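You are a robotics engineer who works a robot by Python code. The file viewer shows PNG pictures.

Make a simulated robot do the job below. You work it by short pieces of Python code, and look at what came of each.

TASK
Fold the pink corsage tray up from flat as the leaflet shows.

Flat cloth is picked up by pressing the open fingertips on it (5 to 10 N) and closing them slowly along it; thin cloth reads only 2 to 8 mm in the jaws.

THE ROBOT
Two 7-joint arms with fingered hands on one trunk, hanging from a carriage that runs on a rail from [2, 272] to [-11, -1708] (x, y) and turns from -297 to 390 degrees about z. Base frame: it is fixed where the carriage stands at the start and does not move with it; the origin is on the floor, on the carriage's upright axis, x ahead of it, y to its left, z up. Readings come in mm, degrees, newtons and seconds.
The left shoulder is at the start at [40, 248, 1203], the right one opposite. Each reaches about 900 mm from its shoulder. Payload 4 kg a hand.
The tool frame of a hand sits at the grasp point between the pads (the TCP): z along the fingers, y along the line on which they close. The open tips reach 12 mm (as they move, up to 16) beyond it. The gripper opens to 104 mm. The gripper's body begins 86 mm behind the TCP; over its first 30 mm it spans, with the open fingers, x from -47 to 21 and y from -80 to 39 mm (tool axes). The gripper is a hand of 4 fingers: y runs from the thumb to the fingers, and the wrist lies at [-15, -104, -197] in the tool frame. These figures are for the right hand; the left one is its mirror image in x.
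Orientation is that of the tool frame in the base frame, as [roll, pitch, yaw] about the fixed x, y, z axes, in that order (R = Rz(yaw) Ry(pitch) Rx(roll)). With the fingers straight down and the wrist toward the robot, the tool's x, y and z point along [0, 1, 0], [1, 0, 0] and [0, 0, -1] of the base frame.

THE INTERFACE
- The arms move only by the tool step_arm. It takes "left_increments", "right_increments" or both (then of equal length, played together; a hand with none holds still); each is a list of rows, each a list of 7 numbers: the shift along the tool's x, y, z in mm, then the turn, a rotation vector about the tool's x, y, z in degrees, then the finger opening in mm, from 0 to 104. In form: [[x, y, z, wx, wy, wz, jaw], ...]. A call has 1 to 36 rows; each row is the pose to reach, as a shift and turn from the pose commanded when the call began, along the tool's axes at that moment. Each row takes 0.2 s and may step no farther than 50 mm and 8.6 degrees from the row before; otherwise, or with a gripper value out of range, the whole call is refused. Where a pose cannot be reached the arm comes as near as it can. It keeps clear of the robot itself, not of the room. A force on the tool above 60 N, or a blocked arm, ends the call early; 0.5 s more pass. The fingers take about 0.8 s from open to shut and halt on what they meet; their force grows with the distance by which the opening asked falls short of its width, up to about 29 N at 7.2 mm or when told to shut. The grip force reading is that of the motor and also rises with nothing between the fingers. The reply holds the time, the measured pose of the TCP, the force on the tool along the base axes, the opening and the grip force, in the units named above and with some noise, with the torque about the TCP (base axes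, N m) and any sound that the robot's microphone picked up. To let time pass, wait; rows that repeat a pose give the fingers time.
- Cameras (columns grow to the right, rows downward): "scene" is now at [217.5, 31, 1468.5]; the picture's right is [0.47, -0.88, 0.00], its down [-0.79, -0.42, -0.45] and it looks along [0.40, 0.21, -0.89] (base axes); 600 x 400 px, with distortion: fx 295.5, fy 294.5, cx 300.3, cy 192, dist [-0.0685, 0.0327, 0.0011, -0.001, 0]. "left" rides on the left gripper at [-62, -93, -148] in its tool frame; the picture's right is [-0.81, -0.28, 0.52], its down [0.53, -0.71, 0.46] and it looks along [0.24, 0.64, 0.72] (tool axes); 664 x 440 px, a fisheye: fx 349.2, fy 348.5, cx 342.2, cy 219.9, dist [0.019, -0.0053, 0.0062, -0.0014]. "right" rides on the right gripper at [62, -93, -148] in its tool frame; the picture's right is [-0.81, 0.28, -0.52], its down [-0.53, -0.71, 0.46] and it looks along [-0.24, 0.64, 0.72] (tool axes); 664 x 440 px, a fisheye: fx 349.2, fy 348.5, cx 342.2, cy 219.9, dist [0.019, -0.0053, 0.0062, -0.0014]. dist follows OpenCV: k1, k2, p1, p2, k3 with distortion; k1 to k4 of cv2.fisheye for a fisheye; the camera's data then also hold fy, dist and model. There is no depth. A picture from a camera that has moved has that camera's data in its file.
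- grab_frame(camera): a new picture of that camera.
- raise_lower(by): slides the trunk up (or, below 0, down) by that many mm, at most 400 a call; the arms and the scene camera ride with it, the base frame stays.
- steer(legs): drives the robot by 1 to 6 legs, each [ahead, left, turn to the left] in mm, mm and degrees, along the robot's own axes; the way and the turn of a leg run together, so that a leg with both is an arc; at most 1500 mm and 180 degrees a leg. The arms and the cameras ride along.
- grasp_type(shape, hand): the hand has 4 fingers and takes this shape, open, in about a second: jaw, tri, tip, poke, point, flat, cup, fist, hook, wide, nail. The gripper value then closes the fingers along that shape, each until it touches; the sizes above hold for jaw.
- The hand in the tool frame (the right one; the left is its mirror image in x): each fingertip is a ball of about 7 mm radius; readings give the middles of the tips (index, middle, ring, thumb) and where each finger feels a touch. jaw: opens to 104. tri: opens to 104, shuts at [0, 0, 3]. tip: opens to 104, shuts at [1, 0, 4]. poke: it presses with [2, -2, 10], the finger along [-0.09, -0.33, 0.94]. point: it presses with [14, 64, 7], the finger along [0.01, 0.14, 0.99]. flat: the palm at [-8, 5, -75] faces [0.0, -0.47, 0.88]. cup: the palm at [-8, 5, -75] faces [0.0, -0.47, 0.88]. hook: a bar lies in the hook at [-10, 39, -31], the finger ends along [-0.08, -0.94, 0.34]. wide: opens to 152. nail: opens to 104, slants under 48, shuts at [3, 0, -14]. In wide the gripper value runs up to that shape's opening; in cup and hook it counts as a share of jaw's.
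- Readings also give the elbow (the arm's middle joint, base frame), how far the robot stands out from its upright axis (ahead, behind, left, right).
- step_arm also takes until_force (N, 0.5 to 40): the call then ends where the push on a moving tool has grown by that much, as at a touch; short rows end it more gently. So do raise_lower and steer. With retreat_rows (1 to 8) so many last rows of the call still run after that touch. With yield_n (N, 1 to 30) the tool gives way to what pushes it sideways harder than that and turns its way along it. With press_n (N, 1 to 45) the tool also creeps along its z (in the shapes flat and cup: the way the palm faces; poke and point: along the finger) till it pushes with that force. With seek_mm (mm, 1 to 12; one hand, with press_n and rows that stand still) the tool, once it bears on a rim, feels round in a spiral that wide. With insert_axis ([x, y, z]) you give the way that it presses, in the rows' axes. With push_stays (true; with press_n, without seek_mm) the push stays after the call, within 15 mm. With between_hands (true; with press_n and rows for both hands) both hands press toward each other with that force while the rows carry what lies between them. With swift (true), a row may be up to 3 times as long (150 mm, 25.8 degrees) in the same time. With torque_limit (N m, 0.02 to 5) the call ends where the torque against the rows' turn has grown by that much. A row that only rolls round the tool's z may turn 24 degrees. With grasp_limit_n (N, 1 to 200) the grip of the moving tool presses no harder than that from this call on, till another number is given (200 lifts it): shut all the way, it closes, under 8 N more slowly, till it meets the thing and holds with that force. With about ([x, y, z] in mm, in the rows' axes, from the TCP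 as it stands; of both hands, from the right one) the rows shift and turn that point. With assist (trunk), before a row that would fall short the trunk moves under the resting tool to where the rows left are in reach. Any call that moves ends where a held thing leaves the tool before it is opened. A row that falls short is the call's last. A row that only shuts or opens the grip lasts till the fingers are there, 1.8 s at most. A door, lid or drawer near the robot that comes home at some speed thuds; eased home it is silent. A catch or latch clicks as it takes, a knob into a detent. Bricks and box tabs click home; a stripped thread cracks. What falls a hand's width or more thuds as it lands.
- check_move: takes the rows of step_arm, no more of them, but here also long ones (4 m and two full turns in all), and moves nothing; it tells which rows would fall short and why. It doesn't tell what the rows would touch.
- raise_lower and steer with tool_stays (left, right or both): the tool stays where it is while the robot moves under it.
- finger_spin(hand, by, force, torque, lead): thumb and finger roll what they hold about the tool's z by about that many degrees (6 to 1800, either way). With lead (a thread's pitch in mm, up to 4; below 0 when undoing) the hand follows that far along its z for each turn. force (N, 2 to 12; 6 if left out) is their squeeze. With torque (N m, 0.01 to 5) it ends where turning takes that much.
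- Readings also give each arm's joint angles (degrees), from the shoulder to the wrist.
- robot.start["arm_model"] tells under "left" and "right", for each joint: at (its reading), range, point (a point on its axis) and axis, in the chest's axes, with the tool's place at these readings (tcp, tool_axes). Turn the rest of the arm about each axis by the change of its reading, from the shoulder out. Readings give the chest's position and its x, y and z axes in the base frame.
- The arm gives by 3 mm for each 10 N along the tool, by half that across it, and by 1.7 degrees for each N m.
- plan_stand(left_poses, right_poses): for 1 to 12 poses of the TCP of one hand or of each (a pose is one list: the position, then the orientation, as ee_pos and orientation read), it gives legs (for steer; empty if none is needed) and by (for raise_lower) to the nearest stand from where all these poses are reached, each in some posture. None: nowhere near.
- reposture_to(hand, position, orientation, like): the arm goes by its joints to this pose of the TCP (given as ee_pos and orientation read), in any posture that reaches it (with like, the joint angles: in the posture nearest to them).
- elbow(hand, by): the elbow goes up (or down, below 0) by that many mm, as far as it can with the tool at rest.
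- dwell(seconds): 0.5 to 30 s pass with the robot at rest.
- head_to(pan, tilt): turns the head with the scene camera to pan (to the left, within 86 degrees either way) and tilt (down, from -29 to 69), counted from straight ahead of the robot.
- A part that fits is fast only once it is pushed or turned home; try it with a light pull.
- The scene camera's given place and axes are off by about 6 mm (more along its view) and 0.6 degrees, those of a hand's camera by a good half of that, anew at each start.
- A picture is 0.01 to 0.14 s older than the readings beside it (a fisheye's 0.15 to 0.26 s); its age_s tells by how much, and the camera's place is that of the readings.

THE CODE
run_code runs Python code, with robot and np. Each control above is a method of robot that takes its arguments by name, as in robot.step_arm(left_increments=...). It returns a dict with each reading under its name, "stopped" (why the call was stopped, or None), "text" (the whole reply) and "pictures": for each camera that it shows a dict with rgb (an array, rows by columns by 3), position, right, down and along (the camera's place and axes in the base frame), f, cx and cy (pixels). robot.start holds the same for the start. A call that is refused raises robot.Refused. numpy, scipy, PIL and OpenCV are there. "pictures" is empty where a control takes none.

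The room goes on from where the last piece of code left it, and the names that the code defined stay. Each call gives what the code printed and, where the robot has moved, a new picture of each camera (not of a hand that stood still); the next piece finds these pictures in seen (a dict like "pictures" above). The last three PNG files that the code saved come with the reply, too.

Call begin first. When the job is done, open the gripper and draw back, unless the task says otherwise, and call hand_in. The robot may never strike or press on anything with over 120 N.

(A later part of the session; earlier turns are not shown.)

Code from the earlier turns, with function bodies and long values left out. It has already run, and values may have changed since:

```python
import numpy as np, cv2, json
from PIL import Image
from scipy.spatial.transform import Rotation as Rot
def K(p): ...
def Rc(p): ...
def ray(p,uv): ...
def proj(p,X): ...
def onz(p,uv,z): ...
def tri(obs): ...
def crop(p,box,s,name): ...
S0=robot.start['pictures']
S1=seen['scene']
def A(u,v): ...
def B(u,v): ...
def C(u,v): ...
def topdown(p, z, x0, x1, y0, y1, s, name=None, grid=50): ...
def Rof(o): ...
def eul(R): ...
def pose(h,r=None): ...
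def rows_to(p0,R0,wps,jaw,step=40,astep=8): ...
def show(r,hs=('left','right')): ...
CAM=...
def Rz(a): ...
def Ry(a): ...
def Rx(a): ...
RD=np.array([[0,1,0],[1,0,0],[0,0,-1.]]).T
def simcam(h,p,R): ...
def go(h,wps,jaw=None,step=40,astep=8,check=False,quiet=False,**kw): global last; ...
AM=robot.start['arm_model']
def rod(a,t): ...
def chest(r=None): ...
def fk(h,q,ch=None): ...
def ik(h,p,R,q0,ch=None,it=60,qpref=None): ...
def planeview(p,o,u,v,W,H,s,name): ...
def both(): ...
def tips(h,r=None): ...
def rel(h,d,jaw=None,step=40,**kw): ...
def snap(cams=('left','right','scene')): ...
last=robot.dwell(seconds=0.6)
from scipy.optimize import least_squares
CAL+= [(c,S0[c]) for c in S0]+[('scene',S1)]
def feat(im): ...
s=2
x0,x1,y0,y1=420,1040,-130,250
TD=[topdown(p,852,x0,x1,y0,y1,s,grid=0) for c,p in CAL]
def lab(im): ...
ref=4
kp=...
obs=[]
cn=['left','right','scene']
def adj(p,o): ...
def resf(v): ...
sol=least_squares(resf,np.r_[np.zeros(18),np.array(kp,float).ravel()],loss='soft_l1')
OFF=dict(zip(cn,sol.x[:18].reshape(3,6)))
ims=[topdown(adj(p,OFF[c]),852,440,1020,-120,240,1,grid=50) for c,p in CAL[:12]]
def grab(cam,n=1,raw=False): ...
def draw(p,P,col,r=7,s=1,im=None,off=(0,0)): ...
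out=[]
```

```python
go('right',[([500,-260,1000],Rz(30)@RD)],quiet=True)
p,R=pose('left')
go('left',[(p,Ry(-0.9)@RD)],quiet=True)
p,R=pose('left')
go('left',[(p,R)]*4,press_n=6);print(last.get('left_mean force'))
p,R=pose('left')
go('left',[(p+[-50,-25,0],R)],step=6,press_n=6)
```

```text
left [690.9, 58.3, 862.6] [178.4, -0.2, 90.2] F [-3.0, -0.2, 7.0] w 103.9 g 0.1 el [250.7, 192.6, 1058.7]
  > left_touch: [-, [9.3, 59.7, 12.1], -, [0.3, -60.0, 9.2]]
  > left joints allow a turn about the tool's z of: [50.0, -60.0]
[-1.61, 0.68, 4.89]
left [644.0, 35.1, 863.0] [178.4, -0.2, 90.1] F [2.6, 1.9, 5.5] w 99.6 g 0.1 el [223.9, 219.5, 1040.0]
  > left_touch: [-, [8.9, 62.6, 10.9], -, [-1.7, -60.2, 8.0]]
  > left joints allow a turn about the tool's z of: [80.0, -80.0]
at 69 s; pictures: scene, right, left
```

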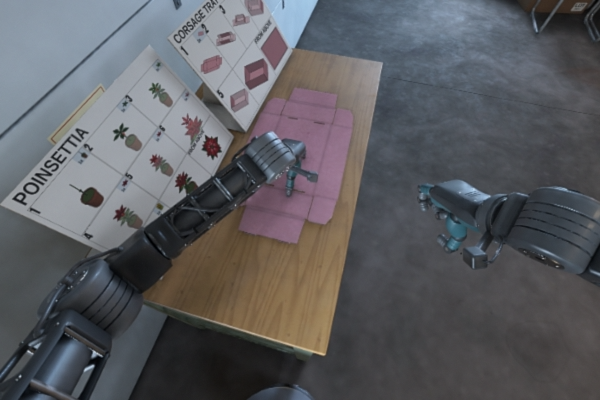

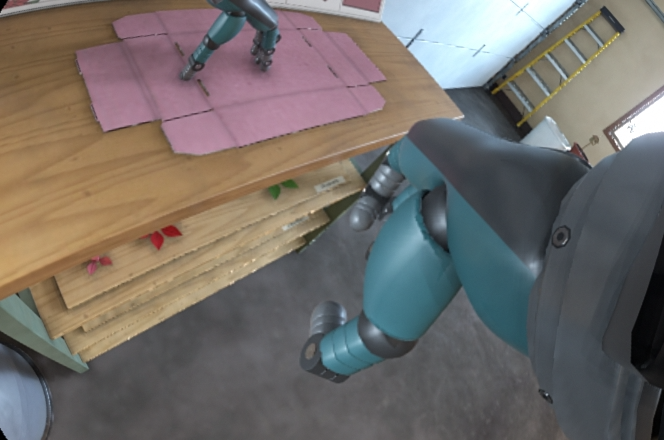

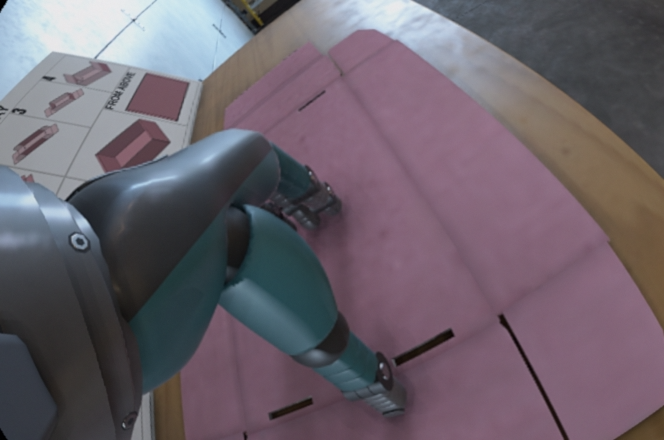

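```python
ZT=849.2;ZC=852.2
HL,HW,WH=128.5,77.3,63.0
TR=dict(x=715.,y=52.,yaw=0.,z=851.,wR=0.,wL=0.,eRN=0.,eRF=0.,eLN=0.,eLF=0.,oN=0.,sN=0.,iN=0.,oF=0.,sF=0.,iF=0.)
def panels(T):
    P={};P['base']=np.array([[-HL,-HW,0],[HL,-HW,0],[HL,HW,0],[-HL,HW,0]])
    ez=np.array([0,0,1.])
    for s,sy in (('R',-1),('L',1)):
        a=np.radians(T['w'+s]);u=np.array([0,sy*np.cos(a),np.sin(a)]);n=np.array([0,-sy*np.sin(a),np.cos(a)]);o=np.array([0,sy*HW,0]);ex=np.array([1.,0,0]);hl=HL-2
        P['w'+s]=np.array([o-hl*ex,o+hl*ex,o+hl*ex+WH*u,o-hl*ex+WH*u])
        for e,sx in (('N',-1),('F',1)):
            b=np.radians(T['e'+s+e]);v=sx*ex*np.cos(b)+n*np.sin(b);oo=o+sx*hl*ex
            P['e'+s+e]=np.array([oo+l*v+hh*u for l,hh in ((0,3),(68,3),(73,7),(73,46),(48,58),(0,60))])
    for e,sx in (('N',-1),('F',1)):
        o=np.array([sx*HL,0,0]);a=0;ey=np.array([0,1.,0])
        for k,L,w0,w1 in (('o',64.5,78,78),('s',7,74.5,74.5),('i',61,74.5,71.5)):
            a+=np.radians(T[k+e]);u=np.array([sx*np.cos(a),0,np.sin(a)])
            P[k+e]=np.array([o-w0*ey,o+w0*ey,o+L*u+w1*ey,o+L*u-w1*ey]);o=o+L*u
        for sy in (-1,1): P['slot'+e+str(sy)]=np.array([[sx*(HL-4),sy*25.5,0],[sx*(HL-4),sy*57.5,0],[sx*(HL-8),sy*57.5,0],[sx*(HL-8),sy*25.5,0]])
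    R=Rz(T['yaw']);t=np.array([T['x'],T['y'],T['z']])
    return {k:v@R.T+t for k,v in P.items()}
def W(v,T=None):
    T=T or TR;return np.array(v,float)@Rz(T['yaw']).T+np.array([T['x'],T['y'],T['z']])
def overlay(p,T=None,s=2,box=None,tp=True,lines=True):
    T=T or TR;H,Wd=p['rgb'].shape[:2];box=box or (0,0,Wd,H)
    im=np.array(Image.fromarray(p['rgb']).crop(box).resize((int((box[2]-box[0])*s),int((box[3]-box[1])*s)),Image.BICUBIC))
    if lines:
      for k,v in panels(T).items():
        for a,b in zip(v,np.roll(v,-1,0)):
            n=max(2,int(np.linalg.norm(a-b)/3));u=(proj(p,np.linspace(a,b,n))-box[:2]+.5)*s
            for q in u:
                if 0<=q[0]<im.shape[1] and 0<=q[1]<im.shape[0]: cv2.circle(im,(int(q[0]),int(q[1])),1,(0,255,0) if k[0]!='e' else (0,255,255),-1)
    if tp:
        for h in AM: draw(p,tips(h),(255,255,0),7,s,im,box[:2])
    return im
def pink(p):
    f=p['rgb'].astype(np.float32)+1;return ((f[...,0]>1.13*f[...,1])&(f[...,2]>1.02*f[...,1]))
def fitflat(p,T):
    m=pink(p).astype(np.uint8);m=cv2.morphologyEx(m,cv2.MORPH_CLOSE,np.ones((3,3)))
    mf=cv2.GaussianBlur(m.astype(np.float32),(0,0),1.2)
    best=None
    def score(v):
        t=dict(T,x=v[0],y=v[1],yaw=v[2]);im=np.zeros((m.shape[0]*3,m.shape[1]*3),np.uint8)
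        for k,q in panels(t).items():
            qq=np.vstack([np.linspace(a,b,4) for a,b in zip(q,np.roll(q,-1,0))])
            cv2.fillPoly(im,[((proj(p,qq)+.33)*3*16).astype(np.int32)],255,cv2.LINE_AA,4)
        im=cv2.resize(im,m.shape[::-1],interpolation=cv2.INTER_AREA)/255.
        return -(im*(mf-0.35)).sum()
    from scipy.optimize import minimize
    v=np.array([T['x'],T['y'],T['yaw']])
    r=minimize(score,v,method='Nelder-Mead',options=dict(initial_simplex=[v,v+[8,0,0],v+[0,8,0],v+[0,0,2]],xatol=.2,fatol=1))
    T.update(x=float(r.x[0]),y=float(r.x[1]),yaw=float(r.x[2]));print('tray',r.x)
def save(im,n): Image.fromarray(im).save(n)
p,R=pose('left')
go('left',[(p+[0,0,15],R),([720,50,878],R),([720,50,865],R)],quiet=True)
go('left',[pose('left')]*5,press_n=14)
p,R=pose('left')
go('left',[(p+[-40,-20,0],R)],step=4,press_n=14)
last=robot.dwell(seconds=0.5)
sc=grab('scene',2);TR.update(x=690,y=40);fitflat(sc,TR);save(overlay(sc,s=4,box=(170,60,410,300)),'a.png')
```

```text
left [717.9, 49.6, 861.1] [178.2, -0.1, 89.9] F [-5.6, -1.1, 15.9] w 96.8 g 0.0 el [267.6, 158.6, 1081.5]
  > left_touch: [-, [8.6, 63.6, 11.2], -, [-1.2, -63.2, 7.1]]
  > left joints allow a turn about the tool's z of: [30.0, -40.0]
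left [682.0, 32.3, 863.8] [178.8, -0.1, 89.9] F [4.9, 3.5, 15.3] w 93.4 g 0.0 el [245.8, 186.5, 1056.9]
  > left_touch: [-, [8.7, 62.8, 12.4], -, [-1.1, -59.4, 8.4]]
  > left joints allow a turn about the tool's z of: [60.0, -60.0]
tray [720.9  54.4   0.9]
at 76 s; pictures: scene, left, a.png
```

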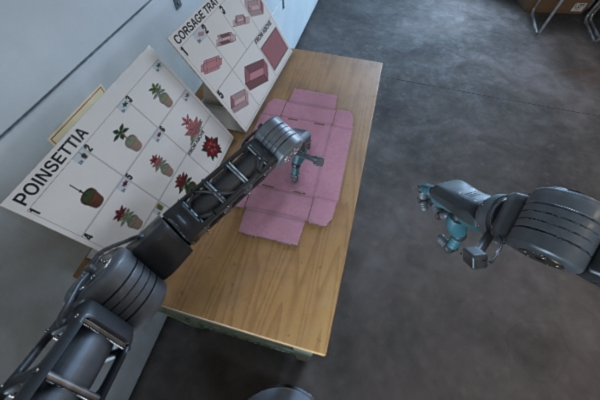

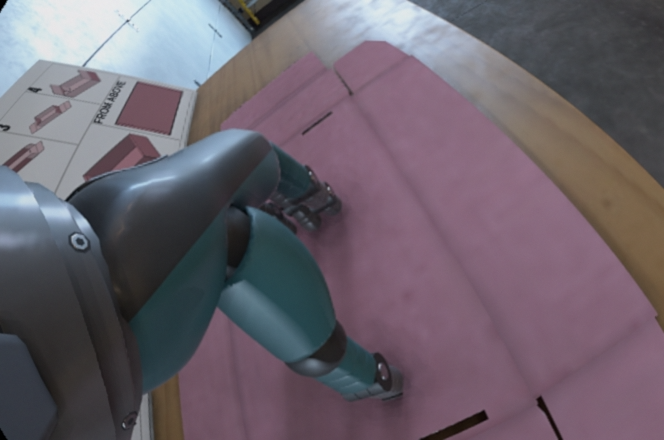

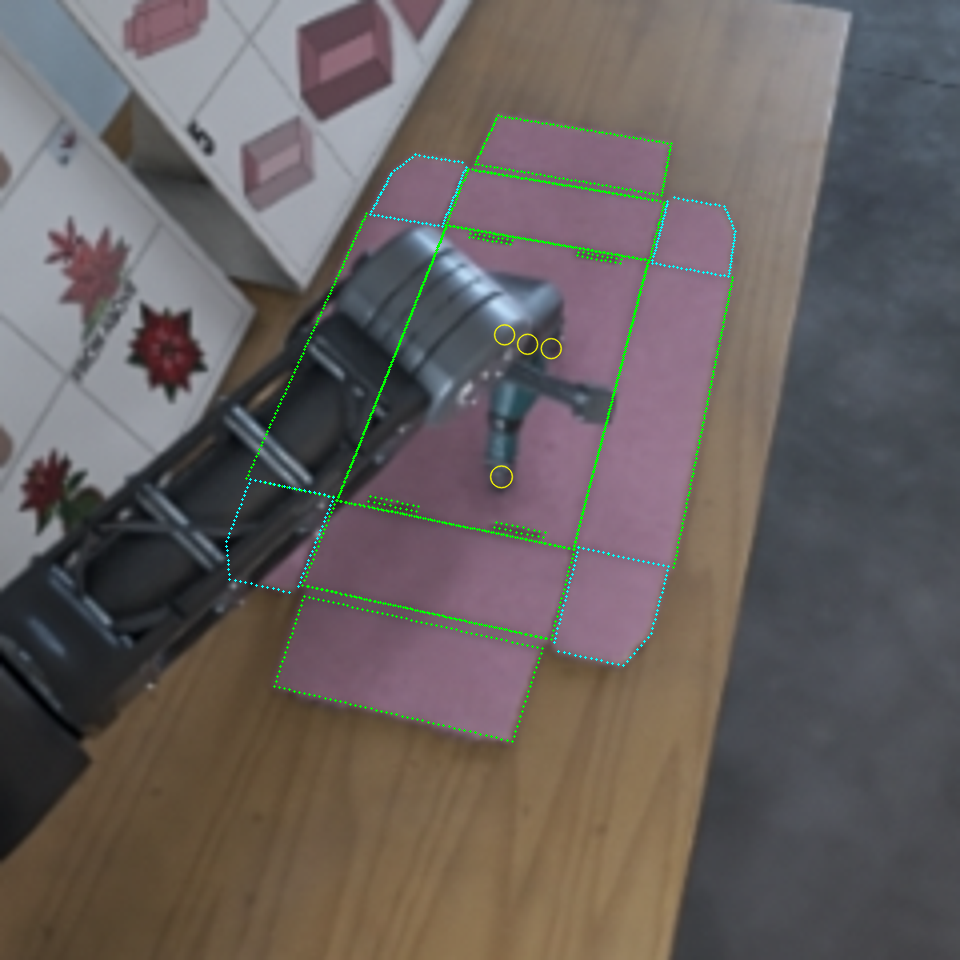

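```python
p,R=pose('left')
go('left',[(p+[0,15,50],RD)],quiet=True)
for sh in ('poke','point','tip'):
    last=robot.grasp_type(shape=sh,hand='left');print(sh,last['left_fingertips'])
for j in (60,30,0,104):
    go('left',[pose('left')],jaw=j,quiet=True);last=robot.dwell(seconds=0.5);print(j,last['left_fingertips'])
R=Rx(-25)@Ry(-0.5)@RD
go('left',[([700,55,880],R)]);print(tips('left'))
rel('left',[0,0,-30],step=1,until_force=4);print(tips('left'))
```

```text
poke [[-2.0, 2.4, 3.6], [8.6, -3.0, -41.8], [24.3, -7.3, -52.2], [-12.5, 0.7, -35.6]]
point [[-14.7, 64.2, 0.1], [10.8, -6.5, -54.3], [24.7, -10.6, -59.7], [-18.6, 32.9, -27.1]]
tip [[-0.5, 55.6, 3.0], [8.8, -4.8, -48.2], [24.9, -7.8, -54.9], [-2.5, -53.9, 2.3]]
60 [[-0.3, 36.9, 3.7], [9.0, -4.6, -46.8], [24.7, -6.8, -54.3], [0.7, -38.0, 3.2]]
30 [[0.5, 21.0, 4.5], [9.0, -4.6, -46.8], [24.7, -6.8, -54.3], [-0.1, -23.7, 2.9]]
0 [[-5.1, -15.0, -5.2], [9.0, -2.7, -54.2], [25.3, -7.0, -62.2], [6.3, 7.1, -4.2]]
104 [[-0.7, 55.7, 2.4], [8.7, -4.1, -47.5], [24.7, -7.1, -55.8], [0.7, -59.8, 1.5]]
left [699.6, 55.1, 879.3] [179.6, 24.9, 90.0] F [0.2, 0.2, -0.2] w 96.1 g 0.0 el [242.3, 195.0, 1052.8]
  > left joints allow a turn about the tool's z of: [30.0, -60.0]
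[[755.3  53.6 877.8]
 [695.2  83.  918.7]
 [692.1 101.  919.5]
 [639.8  54.9 877.3]]
STOP: stopped in row 23 (left hand): the force on the tool changed by as much as was asked; the commanded pose now lies on the row's line, as far along as the tool got
left [698.7, 55.4, 862.3] [179.7, 24.8, 90.2] F [-0.2, 1.2, 1.6] w 96.0 g 0.0 el [242.5, 187.2, 1050.6]
  > left_touch: [-, -, -, [5.2, -65.7, 7.0]]
  > left joints allow a turn about the tool's z of: [20.0, -60.0]
  > stopped in row 23 (left hand): the force on the tool changed by as much as was asked; the commanded pose now lies on the row's line, as far along as the tool got
[[756.9  54.7 860. ]
 [694.3  83.2 901.8]
 [691.1 101.2 902.6]
 [638.9  55.1 860.4]]
at 102 s; pictures: scene, left
```

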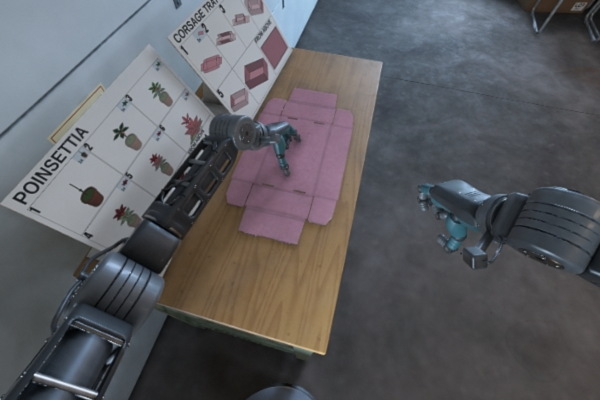

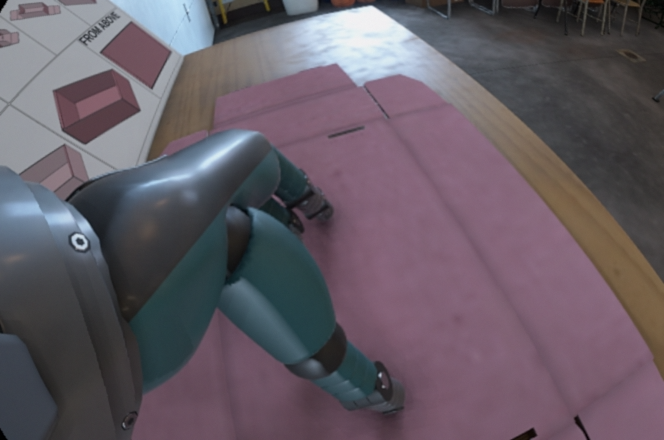

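```python
p,R=pose('left')
go('left',[(p+[0,0,30],R),([630,55,930],RD)],quiet=True)
last=robot.grasp_type(shape='flat',hand='left');print(last['left_fingertips'],last['left_gripper_width']);print(tips('left'))
```

```text
[[-10.4, 93.0, -19.8], [10.5, 98.7, -13.6], [32.5, 92.8, -19.2], [-45.8, 52.7, -44.6]] 0.1
[[723.9  45.5 949.3]
 [729.7  66.5 943.2]
 [723.7  88.4 948.8]
 [683.5  10.  973.8]]
at 106 s; pictures: scene, left
```

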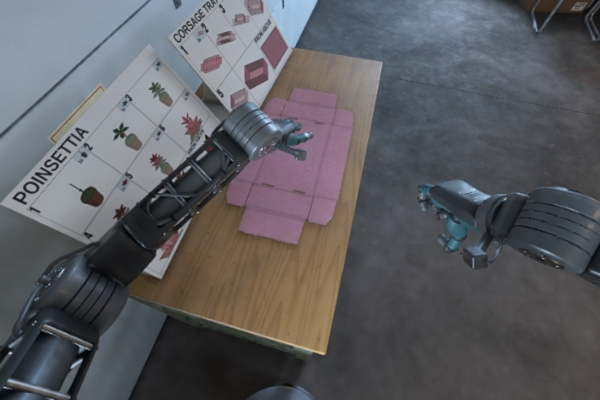

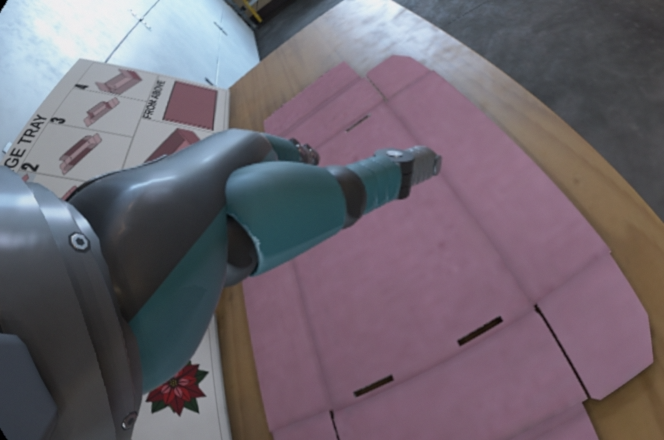

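```python
def tipgo(h,tool_pt,X,R): return (np.array(X,float)-R@np.array(tool_pt,float),R)
R=Ry(-12)@RD
MID=np.array(last['left_fingertips'][1])
go('left',[tipgo('left',MID,[690,43,875],R)],jaw=104,quiet=True);print(tips('left'))
rel('left',[0,0,-30],step=1,until_force=6);print(tips('left'))
rel('left',[0,0,-2],quiet=True);last=robot.dwell(seconds=0.5);show(last,('left',))
rel('left',[-50,-17,0],step=5);last=robot.dwell(seconds=0.5);print(tips('left'))
sc=grab('scene',2);TR.update(x=690,y=40);fitflat(sc,TR)
```

```text
[[683.3  20.9 882.4]
 [696.4  43.8 883.9]
 [687.5  65.6 886.1]
 [640.6  -7.7 900.1]]
left [596.6, 32.0, 813.7] [167.3, 0.2, 89.9] F [-1.7, 0.5, 5.0] w 0.1 g 0.1 el [156.2, 244.2, 985.5]
  > left_touch: [-, [10.9, 106.3, -17.5], [32.9, 96.2, -19.0], -]
  > left joints allow a turn about the tool's z of: [120.0, -120.0]
[[686.9  19.7 860.7]
 [696.8  43.  858.5]
 [687.8  64.  860.3]
 [640.1  -8.7 871.7]]
left [596.9, 31.4, 813.3] [166.8, 0.2, 89.7] F [0.0, -0.4, 7.1] w 0.1 g 0.1 el [155.0, 244.6, 985.9]
  > left_touch: [-, [10.9, 105.8, -15.3], [33.2, 96.5, -18.3], -]
left [549.2, 14.6, 814.8] [166.9, 0.3, 89.9] F [1.5, 0.6, 6.3] w 0.1 g 0.0 el [129.2, 258.1, 971.6]
  > left_touch: [-, [9.4, 105.2, -15.7], -, -]
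  > left joints allow a turn about the tool's z of: [200.0, -120.0]
[[639.1   2.3 862.5]
 [648.   24.8 858.2]
 [639.7  47.7 861. ]
 [592.2 -25.9 873.2]]
tray [702.3  48.4   1.5]
at 118 s; pictures: scene, left
```

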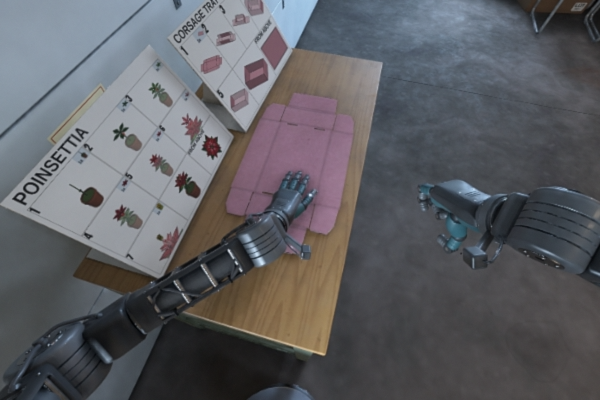

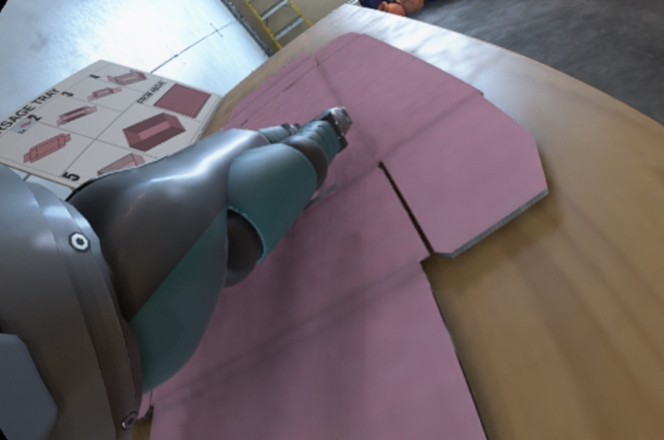

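```python
lp=grab('left',3)
save(overlay(lp,s=4,box=(340,100,600,400),lines=False,tp=False),'a.png')
save(overlay(lp,s=2),'b.png')
print(last['left_fingertips'])
```

```text
[[-12.3, 98.4, -26.0], [10.2, 106.0, -19.9], [33.1, 98.5, -24.7], [-40.8, 55.2, -46.9]]
at 118 s; pictures: a.png, b.png
```

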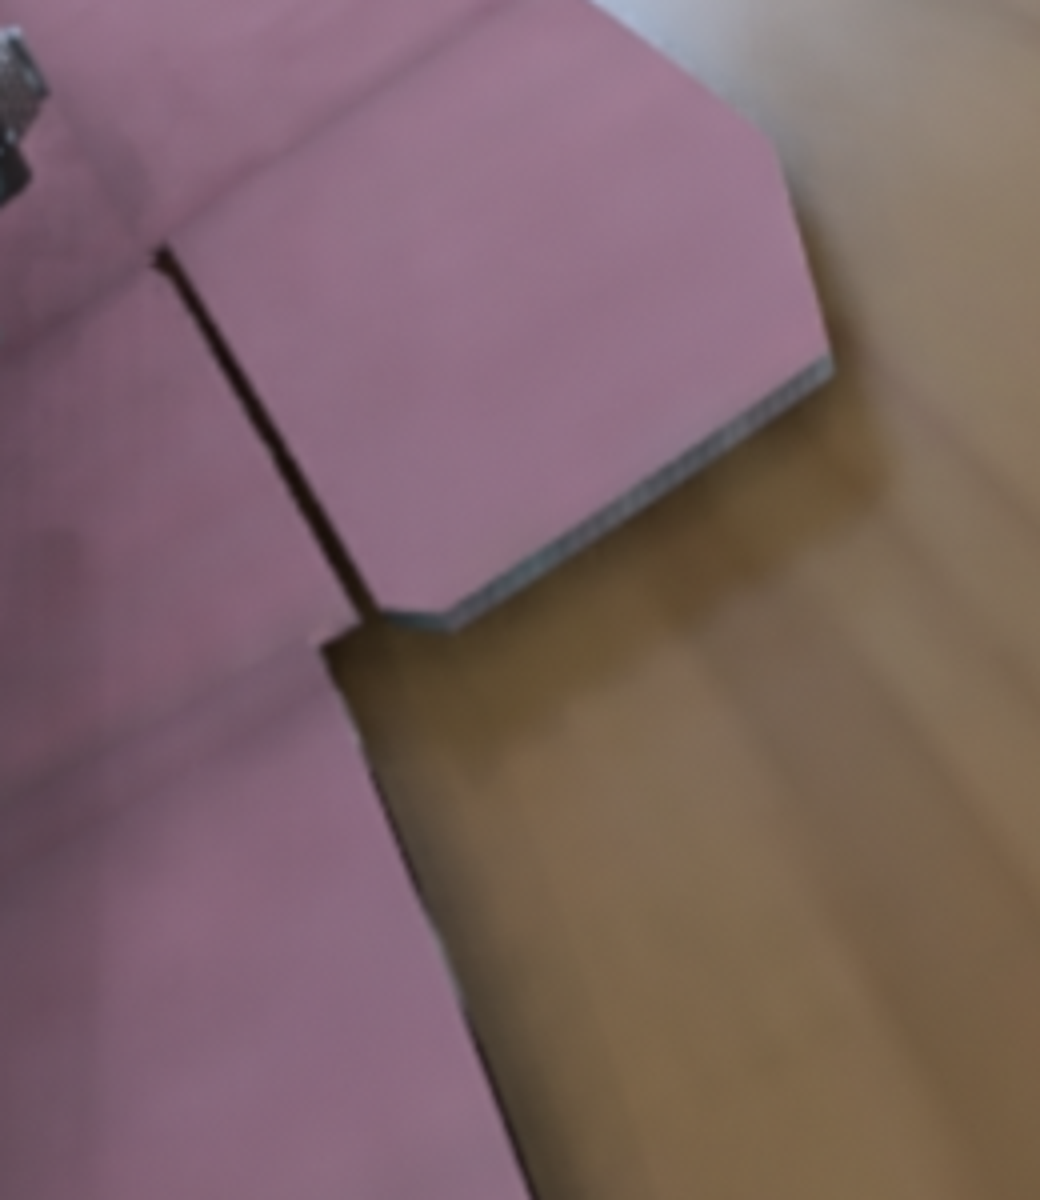

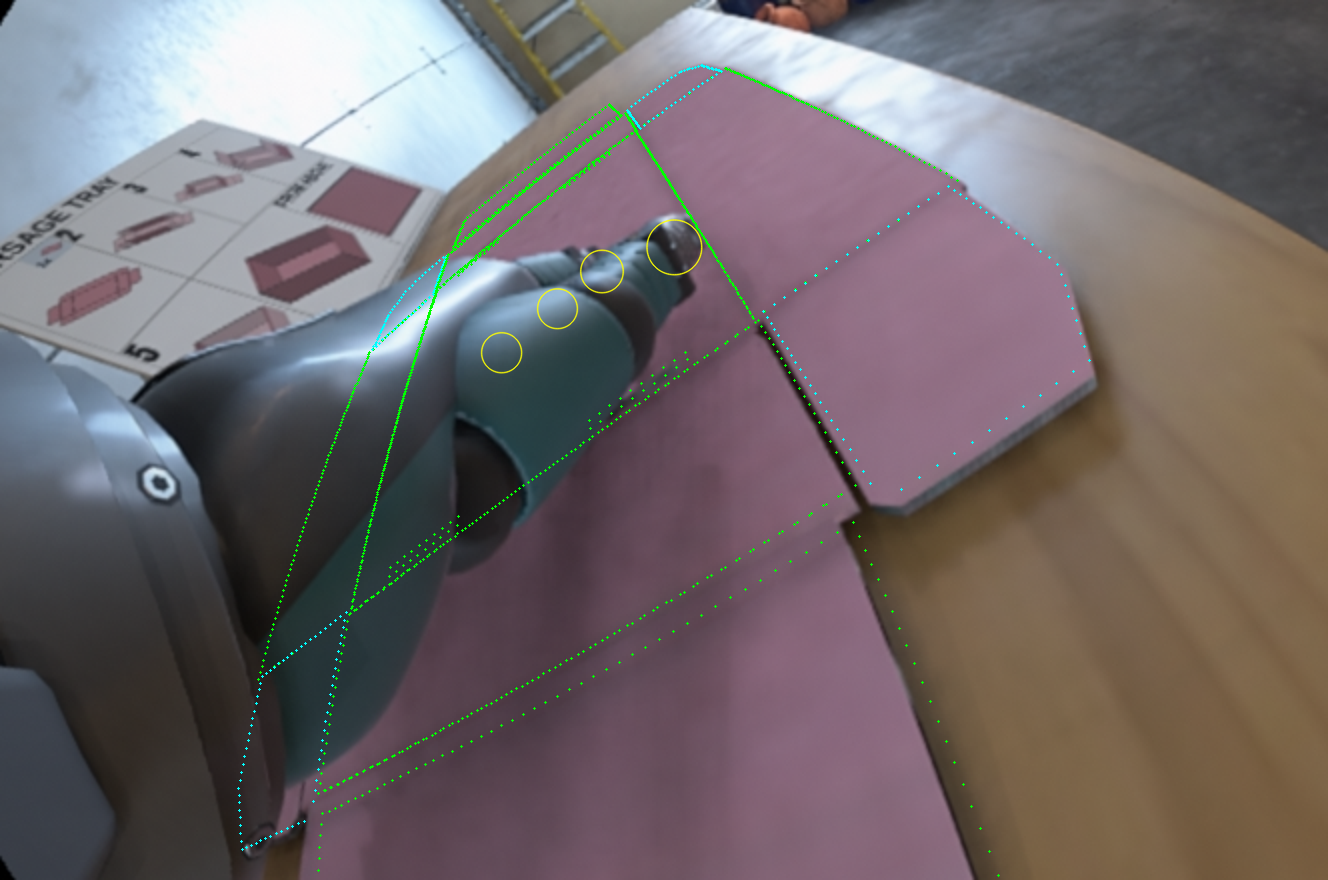

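```python
def stroke(a,b,step,extra):
    global last
    rel('left',[0,0,22],quiet=True)
    R=Ry(-10)@RD
    go('left',[tipgo('left',MID,[a[0],a[1],880],R),tipgo('left',MID,[a[0],a[1],864],R)],quiet=True)
    rel('left',[0,0,-30],step=1.5,until_force=5,quiet=True)
    rel('left',[0,0,-extra],quiet=True);t0=tips('left')[1]
    rel('left',[b[0]-a[0],b[1]-a[1],0],step=step,quiet=True);print('F',last['left_wrist_force'],last.get('left_touch'),'tip moved',tips('left')[1]-t0)
    last=robot.dwell(seconds=0.5)
    o=np.array([TR['x'],TR['y']]);TR['x']+=0.4*(b[0]-a[0]);TR['y']+=0.4*(b[1]-a[1])
    sc=grab('scene',2);fitflat(sc,TR);fitflat(sc,TR);print('blank moved',np.array([TR['x'],TR['y']])-o)
stroke((720,55),(640,25),10,6)
```

```text
F [0.9, 2.0, 8.1] [None, [11.5, 104.3, -14.9], None, None] tip moved [-80.2 -29.4  -0.3]
tray [657.9  33.    0.8]
tray [657.8  33.    0.8]
blank moved [-44.4 -15.4]
at 128 s; pictures: scene, left
```

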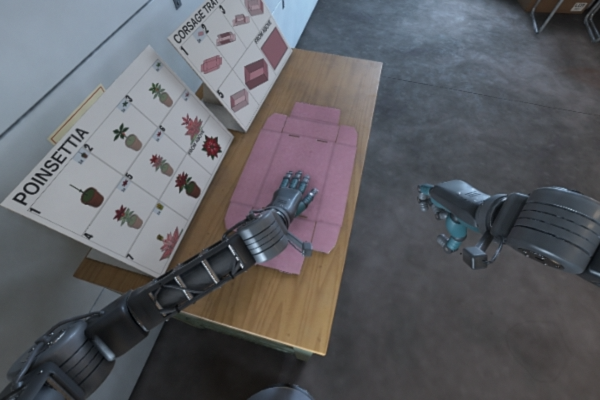

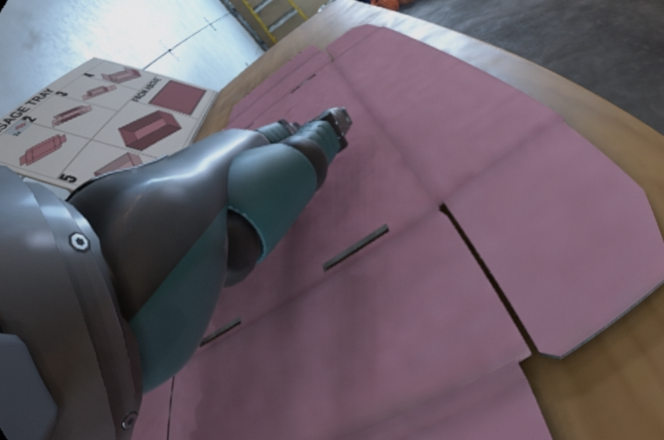

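```python
stroke((675,38),(575,12),12,6)
print(onz(sc,[(327,354),(381,62),(75,275)],849))
dx,dy=550-TR['x'],5-TR['y']
stroke((TR['x']+15,TR['y']+4),(TR['x']+15+dx/0.56,TR['y']+4+dy/0.56),12,6)
```

```text
F [1.0, -0.1, 7.1] [None, [11.4, 105.2, -14.8], [32.9, 96.3, -17.4], None] tip moved [-99.4 -23.7  -0.9]
tray [554.    6.    2.1]
tray [554.2   5.9   2.1]
blank moved [-103.7  -27.1]
[[ 259.8 -133.2  849. ]
 [1201.6 -130.4  849. ]
 [ 264.8  433.3  849. ]]
F [2.0, -0.1, 6.5] [[-12.2, 94.7, -18.6], [11.6, 106.7, -16.8], [33.1, 96.7, -17.4], None] tip moved [-5.5 -0.  -0.1]
tray [549.2   5.4   2. ]
tray [549.2   5.4   2. ]
blank moved [-5.  -0.5]
at 144 s; pictures: scene, left
```

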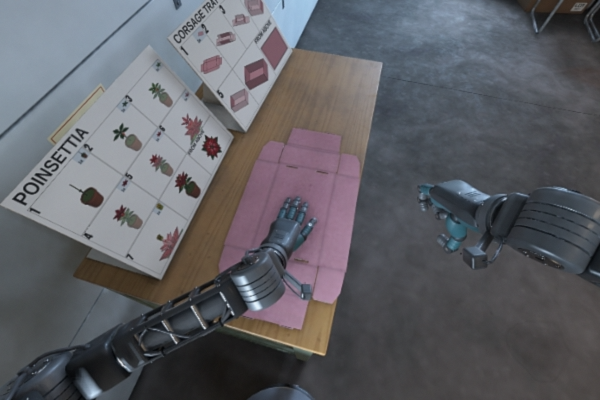

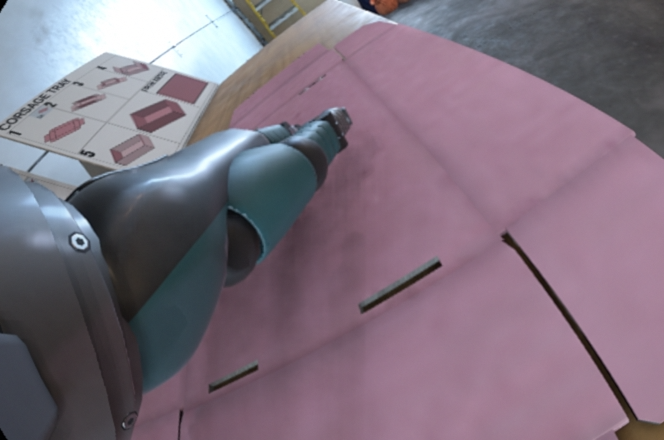

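```python
rel('left',[0,0,60],quiet=True)
go('left',[([530,40,950],RD)],quiet=True)
last=robot.grasp_type(shape='tip',hand='left')
RHL=Rz(2)@Rx(-30)@Ry(-0.5)@RD
go('left',[(W([0,5,40]),RHL)],jaw=104,quiet=True)
RNR=Rz(92)@Ry(-8)@RD
go('right',[(W([0,-200,70]),RNR)],jaw=30,quiet=True)
last=robot.dwell(seconds=0.5);show(last);print(tips('right'),last['right_fingertips'],tips('left'))
sc=grab('scene',2);fitflat(sc,TR)
```

```text
left [549.0, 9.7, 890.1] [179.6, 29.9, 92.1] F [0.1, 0.2, -0.2] w 93.7 g 0.0 el [126.5, 255.3, 967.4]
right [556.0, -195.8, 922.1] [171.8, -0.2, -177.9] F [0.4, -0.7, -0.5] w 30.1 g 0.1 el [343.5, -589.6, 1132.5]
[[ 552.8 -175.5  939.3]
 [ 565.5 -206.2  968.1]
 [ 581.7 -209.3  974.8]
 [ 555.5 -220.7  933.8]] [[2.5, 22.6, -14.1], [-9.0, -4.1, -47.1], [-25.0, -6.8, -54.3], [1.5, -22.9, -15.1]] [[607.4  10.8 888.4]
 [543.4  41.1 926.1]
 [540.   58.6 925.2]
 [488.    7.4 888.8]]
tray [544.2   5.1   1.9]
at 153 s; pictures: scene, right, left
```

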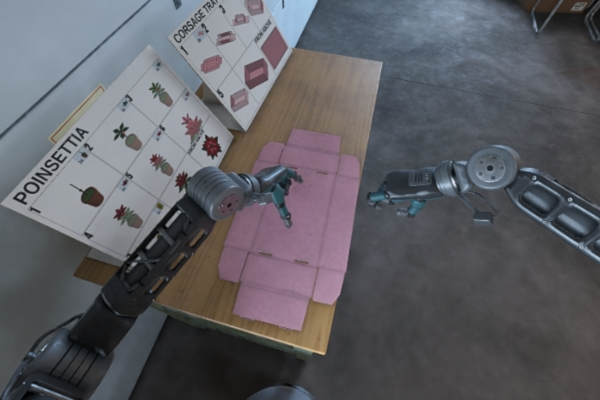

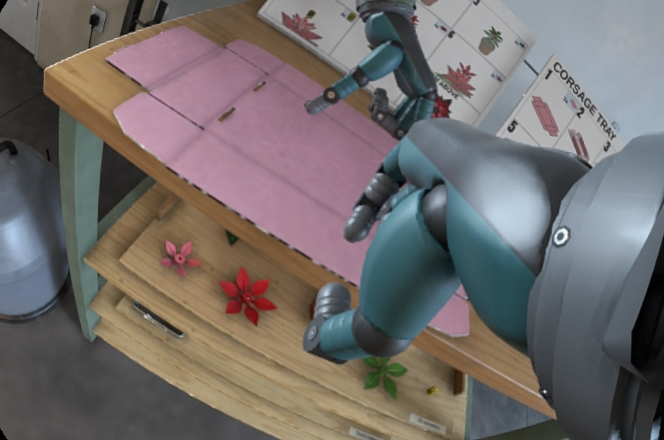

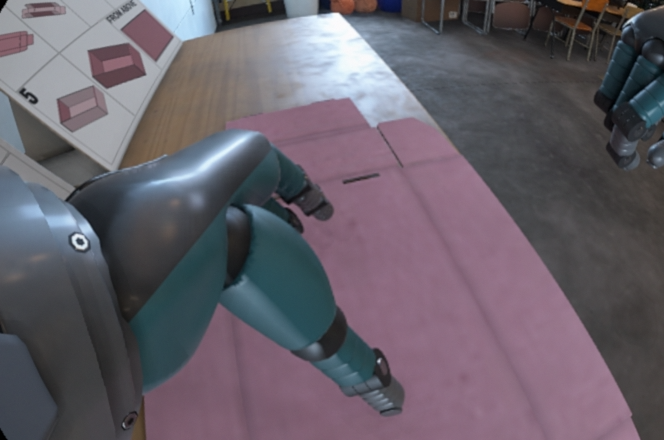

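```python
def clear(h='left',q=None):
    q=last[h+'_joint angles'] if q is None else q
    p,R,pts,ax=fk(h,q)
    P=np.vstack([np.linspace(pts[1],pts[3],10),np.linspace(pts[3],pts[5],12),np.linspace(pts[5],p+R@[0,0,-60],5),p+R@CAM[h][0]])
    G=np.array([[x,237+150*t,849+266*t] for x in np.arange(315,745,15) for t in np.linspace(0,1,16)]+[[x,210-(x-760)*0.045+148*t,849+260*t] for x in np.arange(760,1190,20) for t in np.linspace(0,1,16)]+[[315,y,z] for y in np.arange(240,435,15) for z in np.arange(850,850+max(1,(min(y,387)-237)*1.77),15)])
    return round(float(np.linalg.norm(P[:,None]-G[None],axis=2).min()))
def down_axis(h): return list(map(float,pose(h)[1].T@[0,0,-1.]))
def hold(h,N):
    global last
    go(h,[pose(h)]*4,press_n=N,push_stays=True,insert_axis=down_axis(h))
go('left',[(W([0,15,20]),RHL)],quiet=True)
rel('left',[0,0,-25],step=1,until_force=4);print(tips('left'),clear())
p,R=pose('left')
go('left',[(p,R),(p,R),(p+[0,-20,0],R)],step=3,press_n=6,insert_axis=down_axis('left'))
last=robot.dwell(seconds=0.5)
sc=grab('scene',2);fitflat(sc,TR)
save(overlay(grab('right',2),s=2),'a.png')
```

```text
STOP: stopped in row 15 (left hand): the force on the tool changed by as much as was asked; the commanded pose now lies on the row's line, as far along as the tool got
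left [544.3, 20.0, 861.5] [179.7, 30.0, 92.1] F [0.3, -0.4, 1.7] w 93.3 g 0.1 el [111.1, 257.6, 964.5]
  > left_touch: [[3.2, 58.1, 7.7], -, -, [2.4, -58.8, 6.6]]
  > left joints allow a turn about the tool's z of: [130.0, -160.0]
  > stopped in row 15 (left hand): the force on the tool changed by as much as was asked; the commanded pose now lies on the row's line, as far along as the tool got
[[602.7  21.  859.7]
 [538.8  51.4 897.5]
 [535.4  69.  896.5]
 [485.8  16.9 860.1]] 116
left [547.1, 2.9, 861.9] [178.5, 30.0, 91.6] F [-0.7, 3.6, 8.9] w 94.9 g 0.0 el [117.0, 250.3, 959.2]
  > left_touch: [[4.8, 52.5, 10.4], -, -, [5.5, -62.8, 6.6]]
  > left joints allow a turn about the tool's z of: [130.0, -160.0]
tray [544.1   4.1   2. ]
at 164 s; pictures: scene, left, a.png
```

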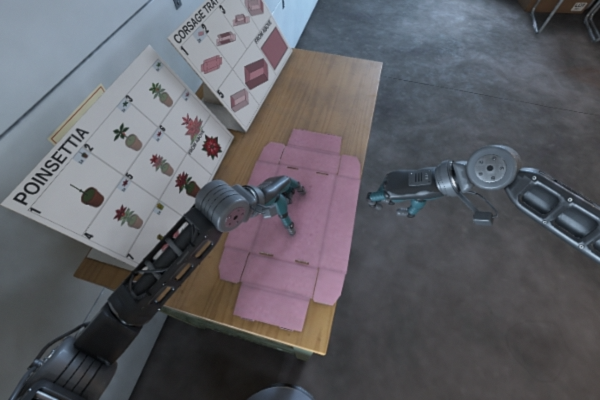

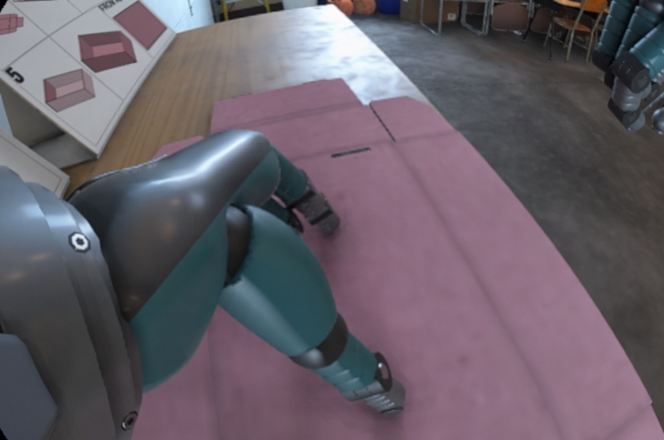

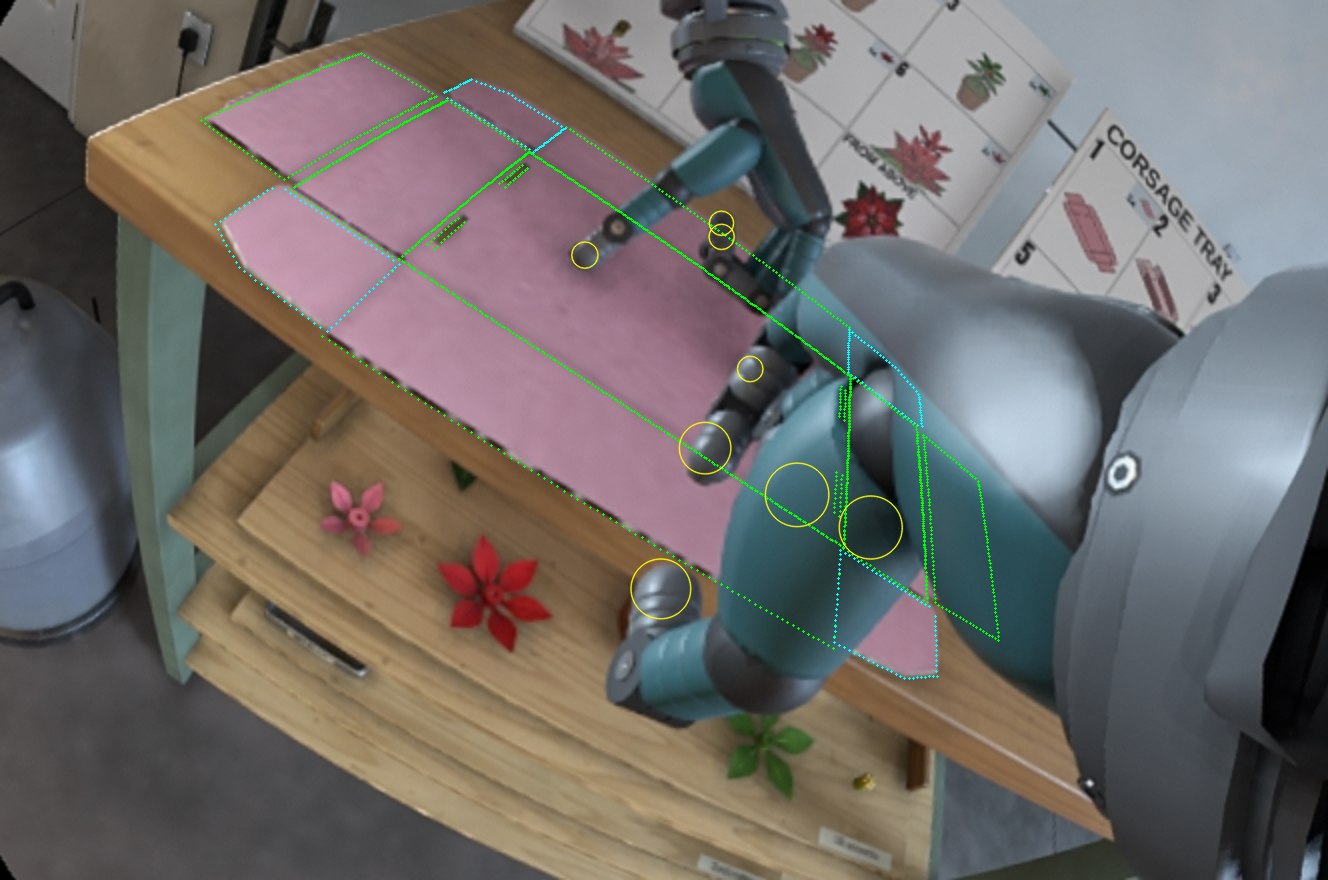

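```python
def aim(h,i,X,R,pt=None):
    pt=np.array(last[h+'_fingertips'][i]) if pt is None else pt
    return (np.array(X,float)-R@pt,R)
def fix(h,i,X,R,n=2,tol=0.6):
    global last
    for k in range(n):
        last=robot.dwell(seconds=0.5)
        e=np.array(X)-tips(h)[i]
        if np.linalg.norm(e)<tol: break
        go(h,[aim(h,i,X,R)],quiet=True)
    last=robot.dwell(seconds=0.5);print(h,'tip',tips(h)[i])
def views(items,name='a.png'):
    ims=[overlay(grab(c,2),s=s,box=box,lines=l) for c,box,s,l in items]
    H=max(i.shape[0] for i in ims);save(np.hstack([np.pad(i,((0,H-i.shape[0]),(0,0),(0,0))) for i in ims]),name)
X=W([0,-140.3-16,0]);X[2]=858.5
go('right',[aim('right',3,X+[0,0,25],RNR),aim('right',3,X,RNR)],step=10,until_force=4)
fix('right',3,X,RNR);print(tips('right'));show(last)
views([('right',(230,170,430,390),4,True),('left',(440,120,664,340),4,True)])
```

```text
right [553.3, -127.0, 846.1] [171.9, -0.3, -177.8] F [-0.7, 0.3, 0.1] w 30.1 g 0.0 el [362.4, -535.6, 1099.1]
  > left_touch: [[4.1, 55.2, 9.3], -, -, [4.5, -62.9, 7.7]]
  > right joints allow a turn about the tool's z of: [190.0, -140.0]
right tip [ 547.1 -155.1  858.8]
[[ 544.4 -109.9  863.7]
 [ 557.  -140.3  893. ]
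 [ 573.1 -143.3  899.8]
 [ 547.1 -155.1  858.8]]
left [543.4, 1.5, 863.9] [179.5, 30.3, 91.8] F [-0.6, 1.1, 9.1] w 86.4 g 0.0 el [115.0, 250.6, 957.6]
right [547.7, -130.4, 846.8] [172.5, 0.1, -177.8] F [-0.3, 0.0, -1.3] w 30.1 g 0.1 el [368.1, -541.4, 1099.5]
  > left_touch: [[3.8, 55.2, 10.1], -, -, [5.1, -62.1, 7.8]]
at 176 s; pictures: scene, right, left, a.png
```

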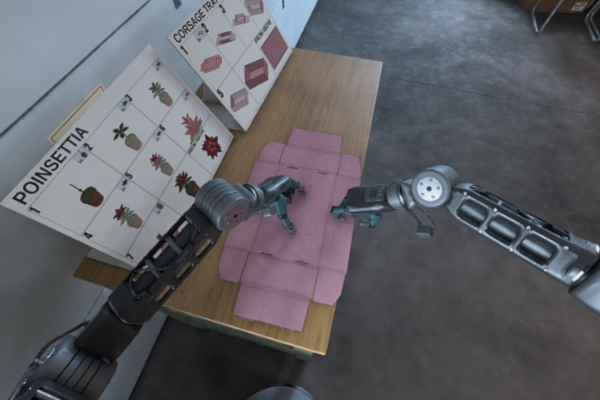

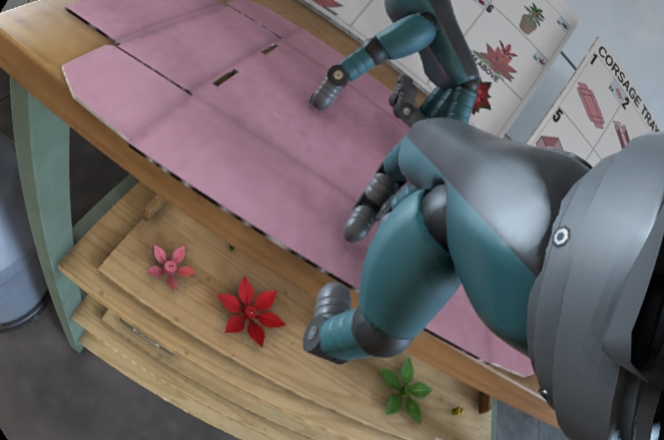

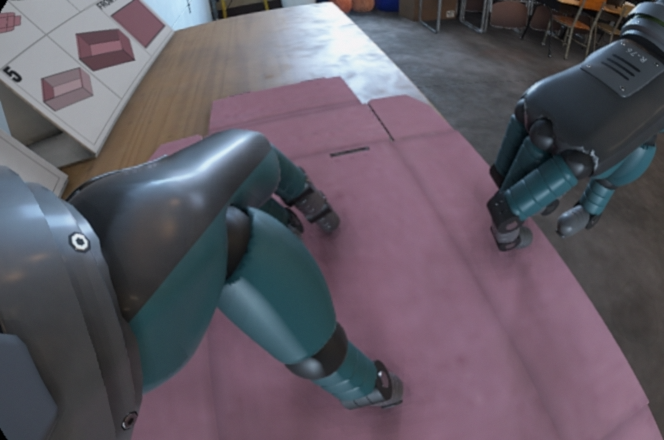

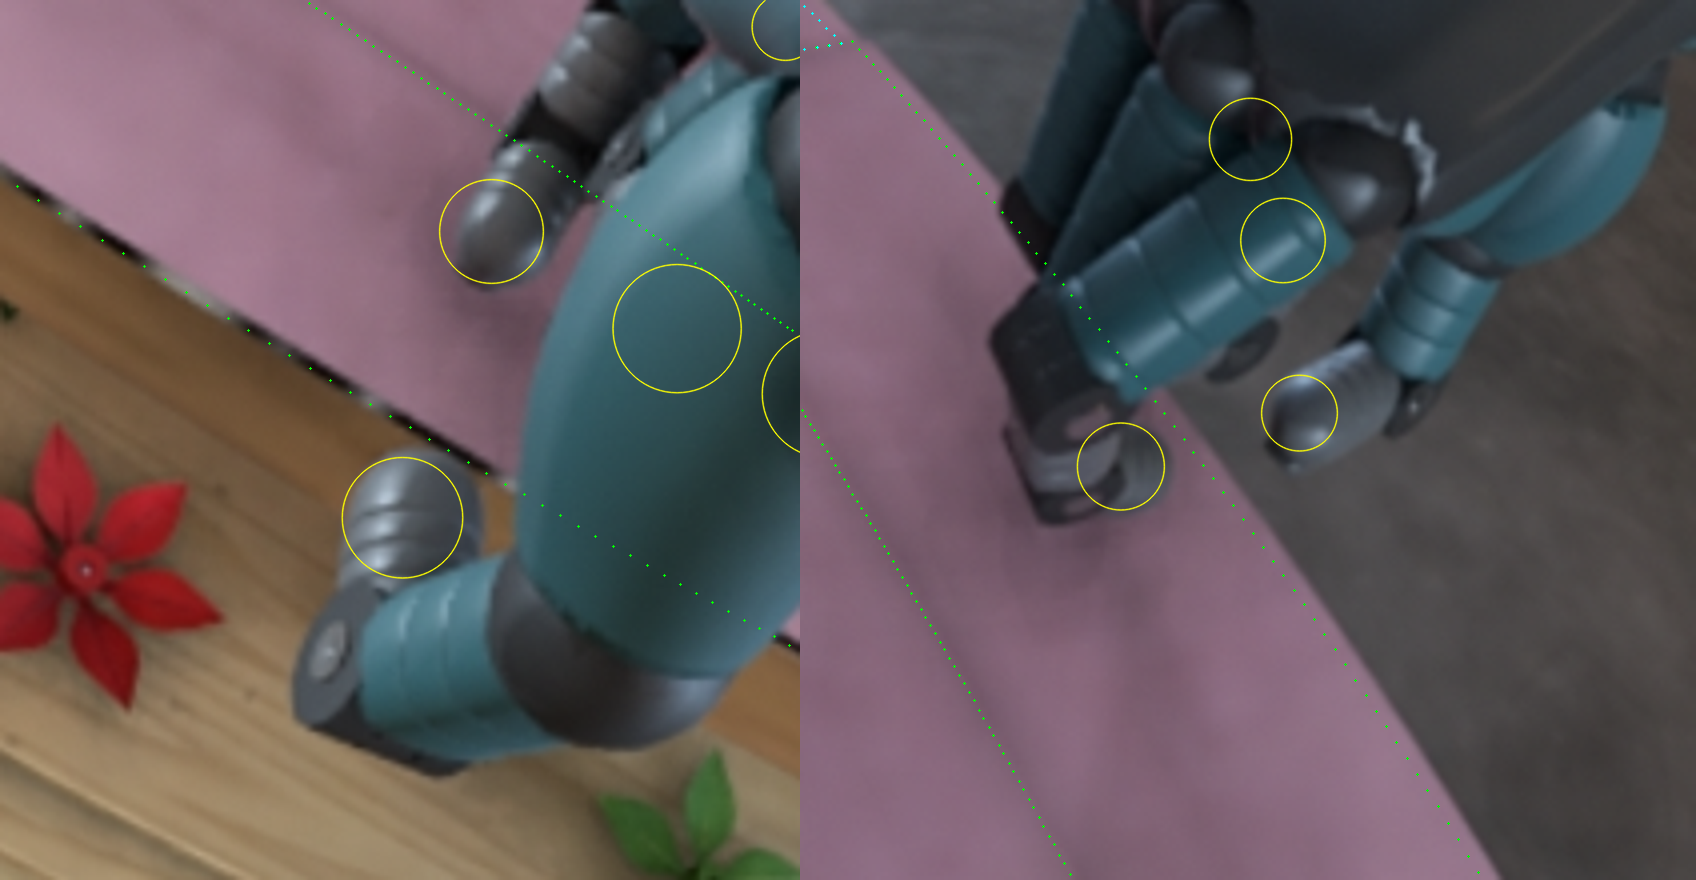

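```python
def settle(t=0.5):
    global last
    last=robot.dwell(seconds=t);return last
def pr(h):
    print(h,'TCP',last[h+'_ee_pos'],'meanF',last.get(h+'_mean force'),'w',last[h+'_gripper_width'],'touch',last.get(h+'_touch'));print('   idx',tips(h)[0],'th',tips(h)[3],last[h+'_fingertips'][0],last[h+'_fingertips'][3])
go('right',[pose('right')],jaw=46,quiet=True);settle()
X=W([0,-140.3-14,0]);X[2]=857.3
fix('right',3,X,RNR,n=3)
rel('right',[0,16,0],step=1,until_force=2);settle();pr('right')
views([('right',(230,170,430,390),4,True),('left',(440,120,664,340),4,True)])
```

```text
right tip [ 548.3 -148.5  856.1]
STOP: stopped in row 13 (right hand): the force on the tool changed by as much as was asked; the commanded pose now lies on the row's line, as far along as the tool got
right [548.2, -108.5, 846.0] [171.9, -0.1, -177.9] F [-0.1, -0.3, 0.9] w 44.7 g 0.0 el [372.2, -523.1, 1095.8]
  > left_touch: [[6.4, 54.7, 9.1], -, -, -]
  > right_touch: [-, -, -, [0.2, -24.2, -10.0]]
  > right joints allow a turn about the tool's z of: [190.0, -140.0]
  > stopped in row 13 (right hand): the force on the tool changed by as much as was asked; the commanded pose now lies on the row's line, as far along as the tool got
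right TCP [548.2, -108.2, 845.9] meanF [0.14, -0.24, -0.19] w 46.5 touch None
   idx [546.1 -81.1 863.6] th [ 548.6 -140.7  856.5] [1.1, 29.4, -13.7] [0.8, -30.7, -15.1]
at 188 s; pictures: scene, right, left, a.png
```

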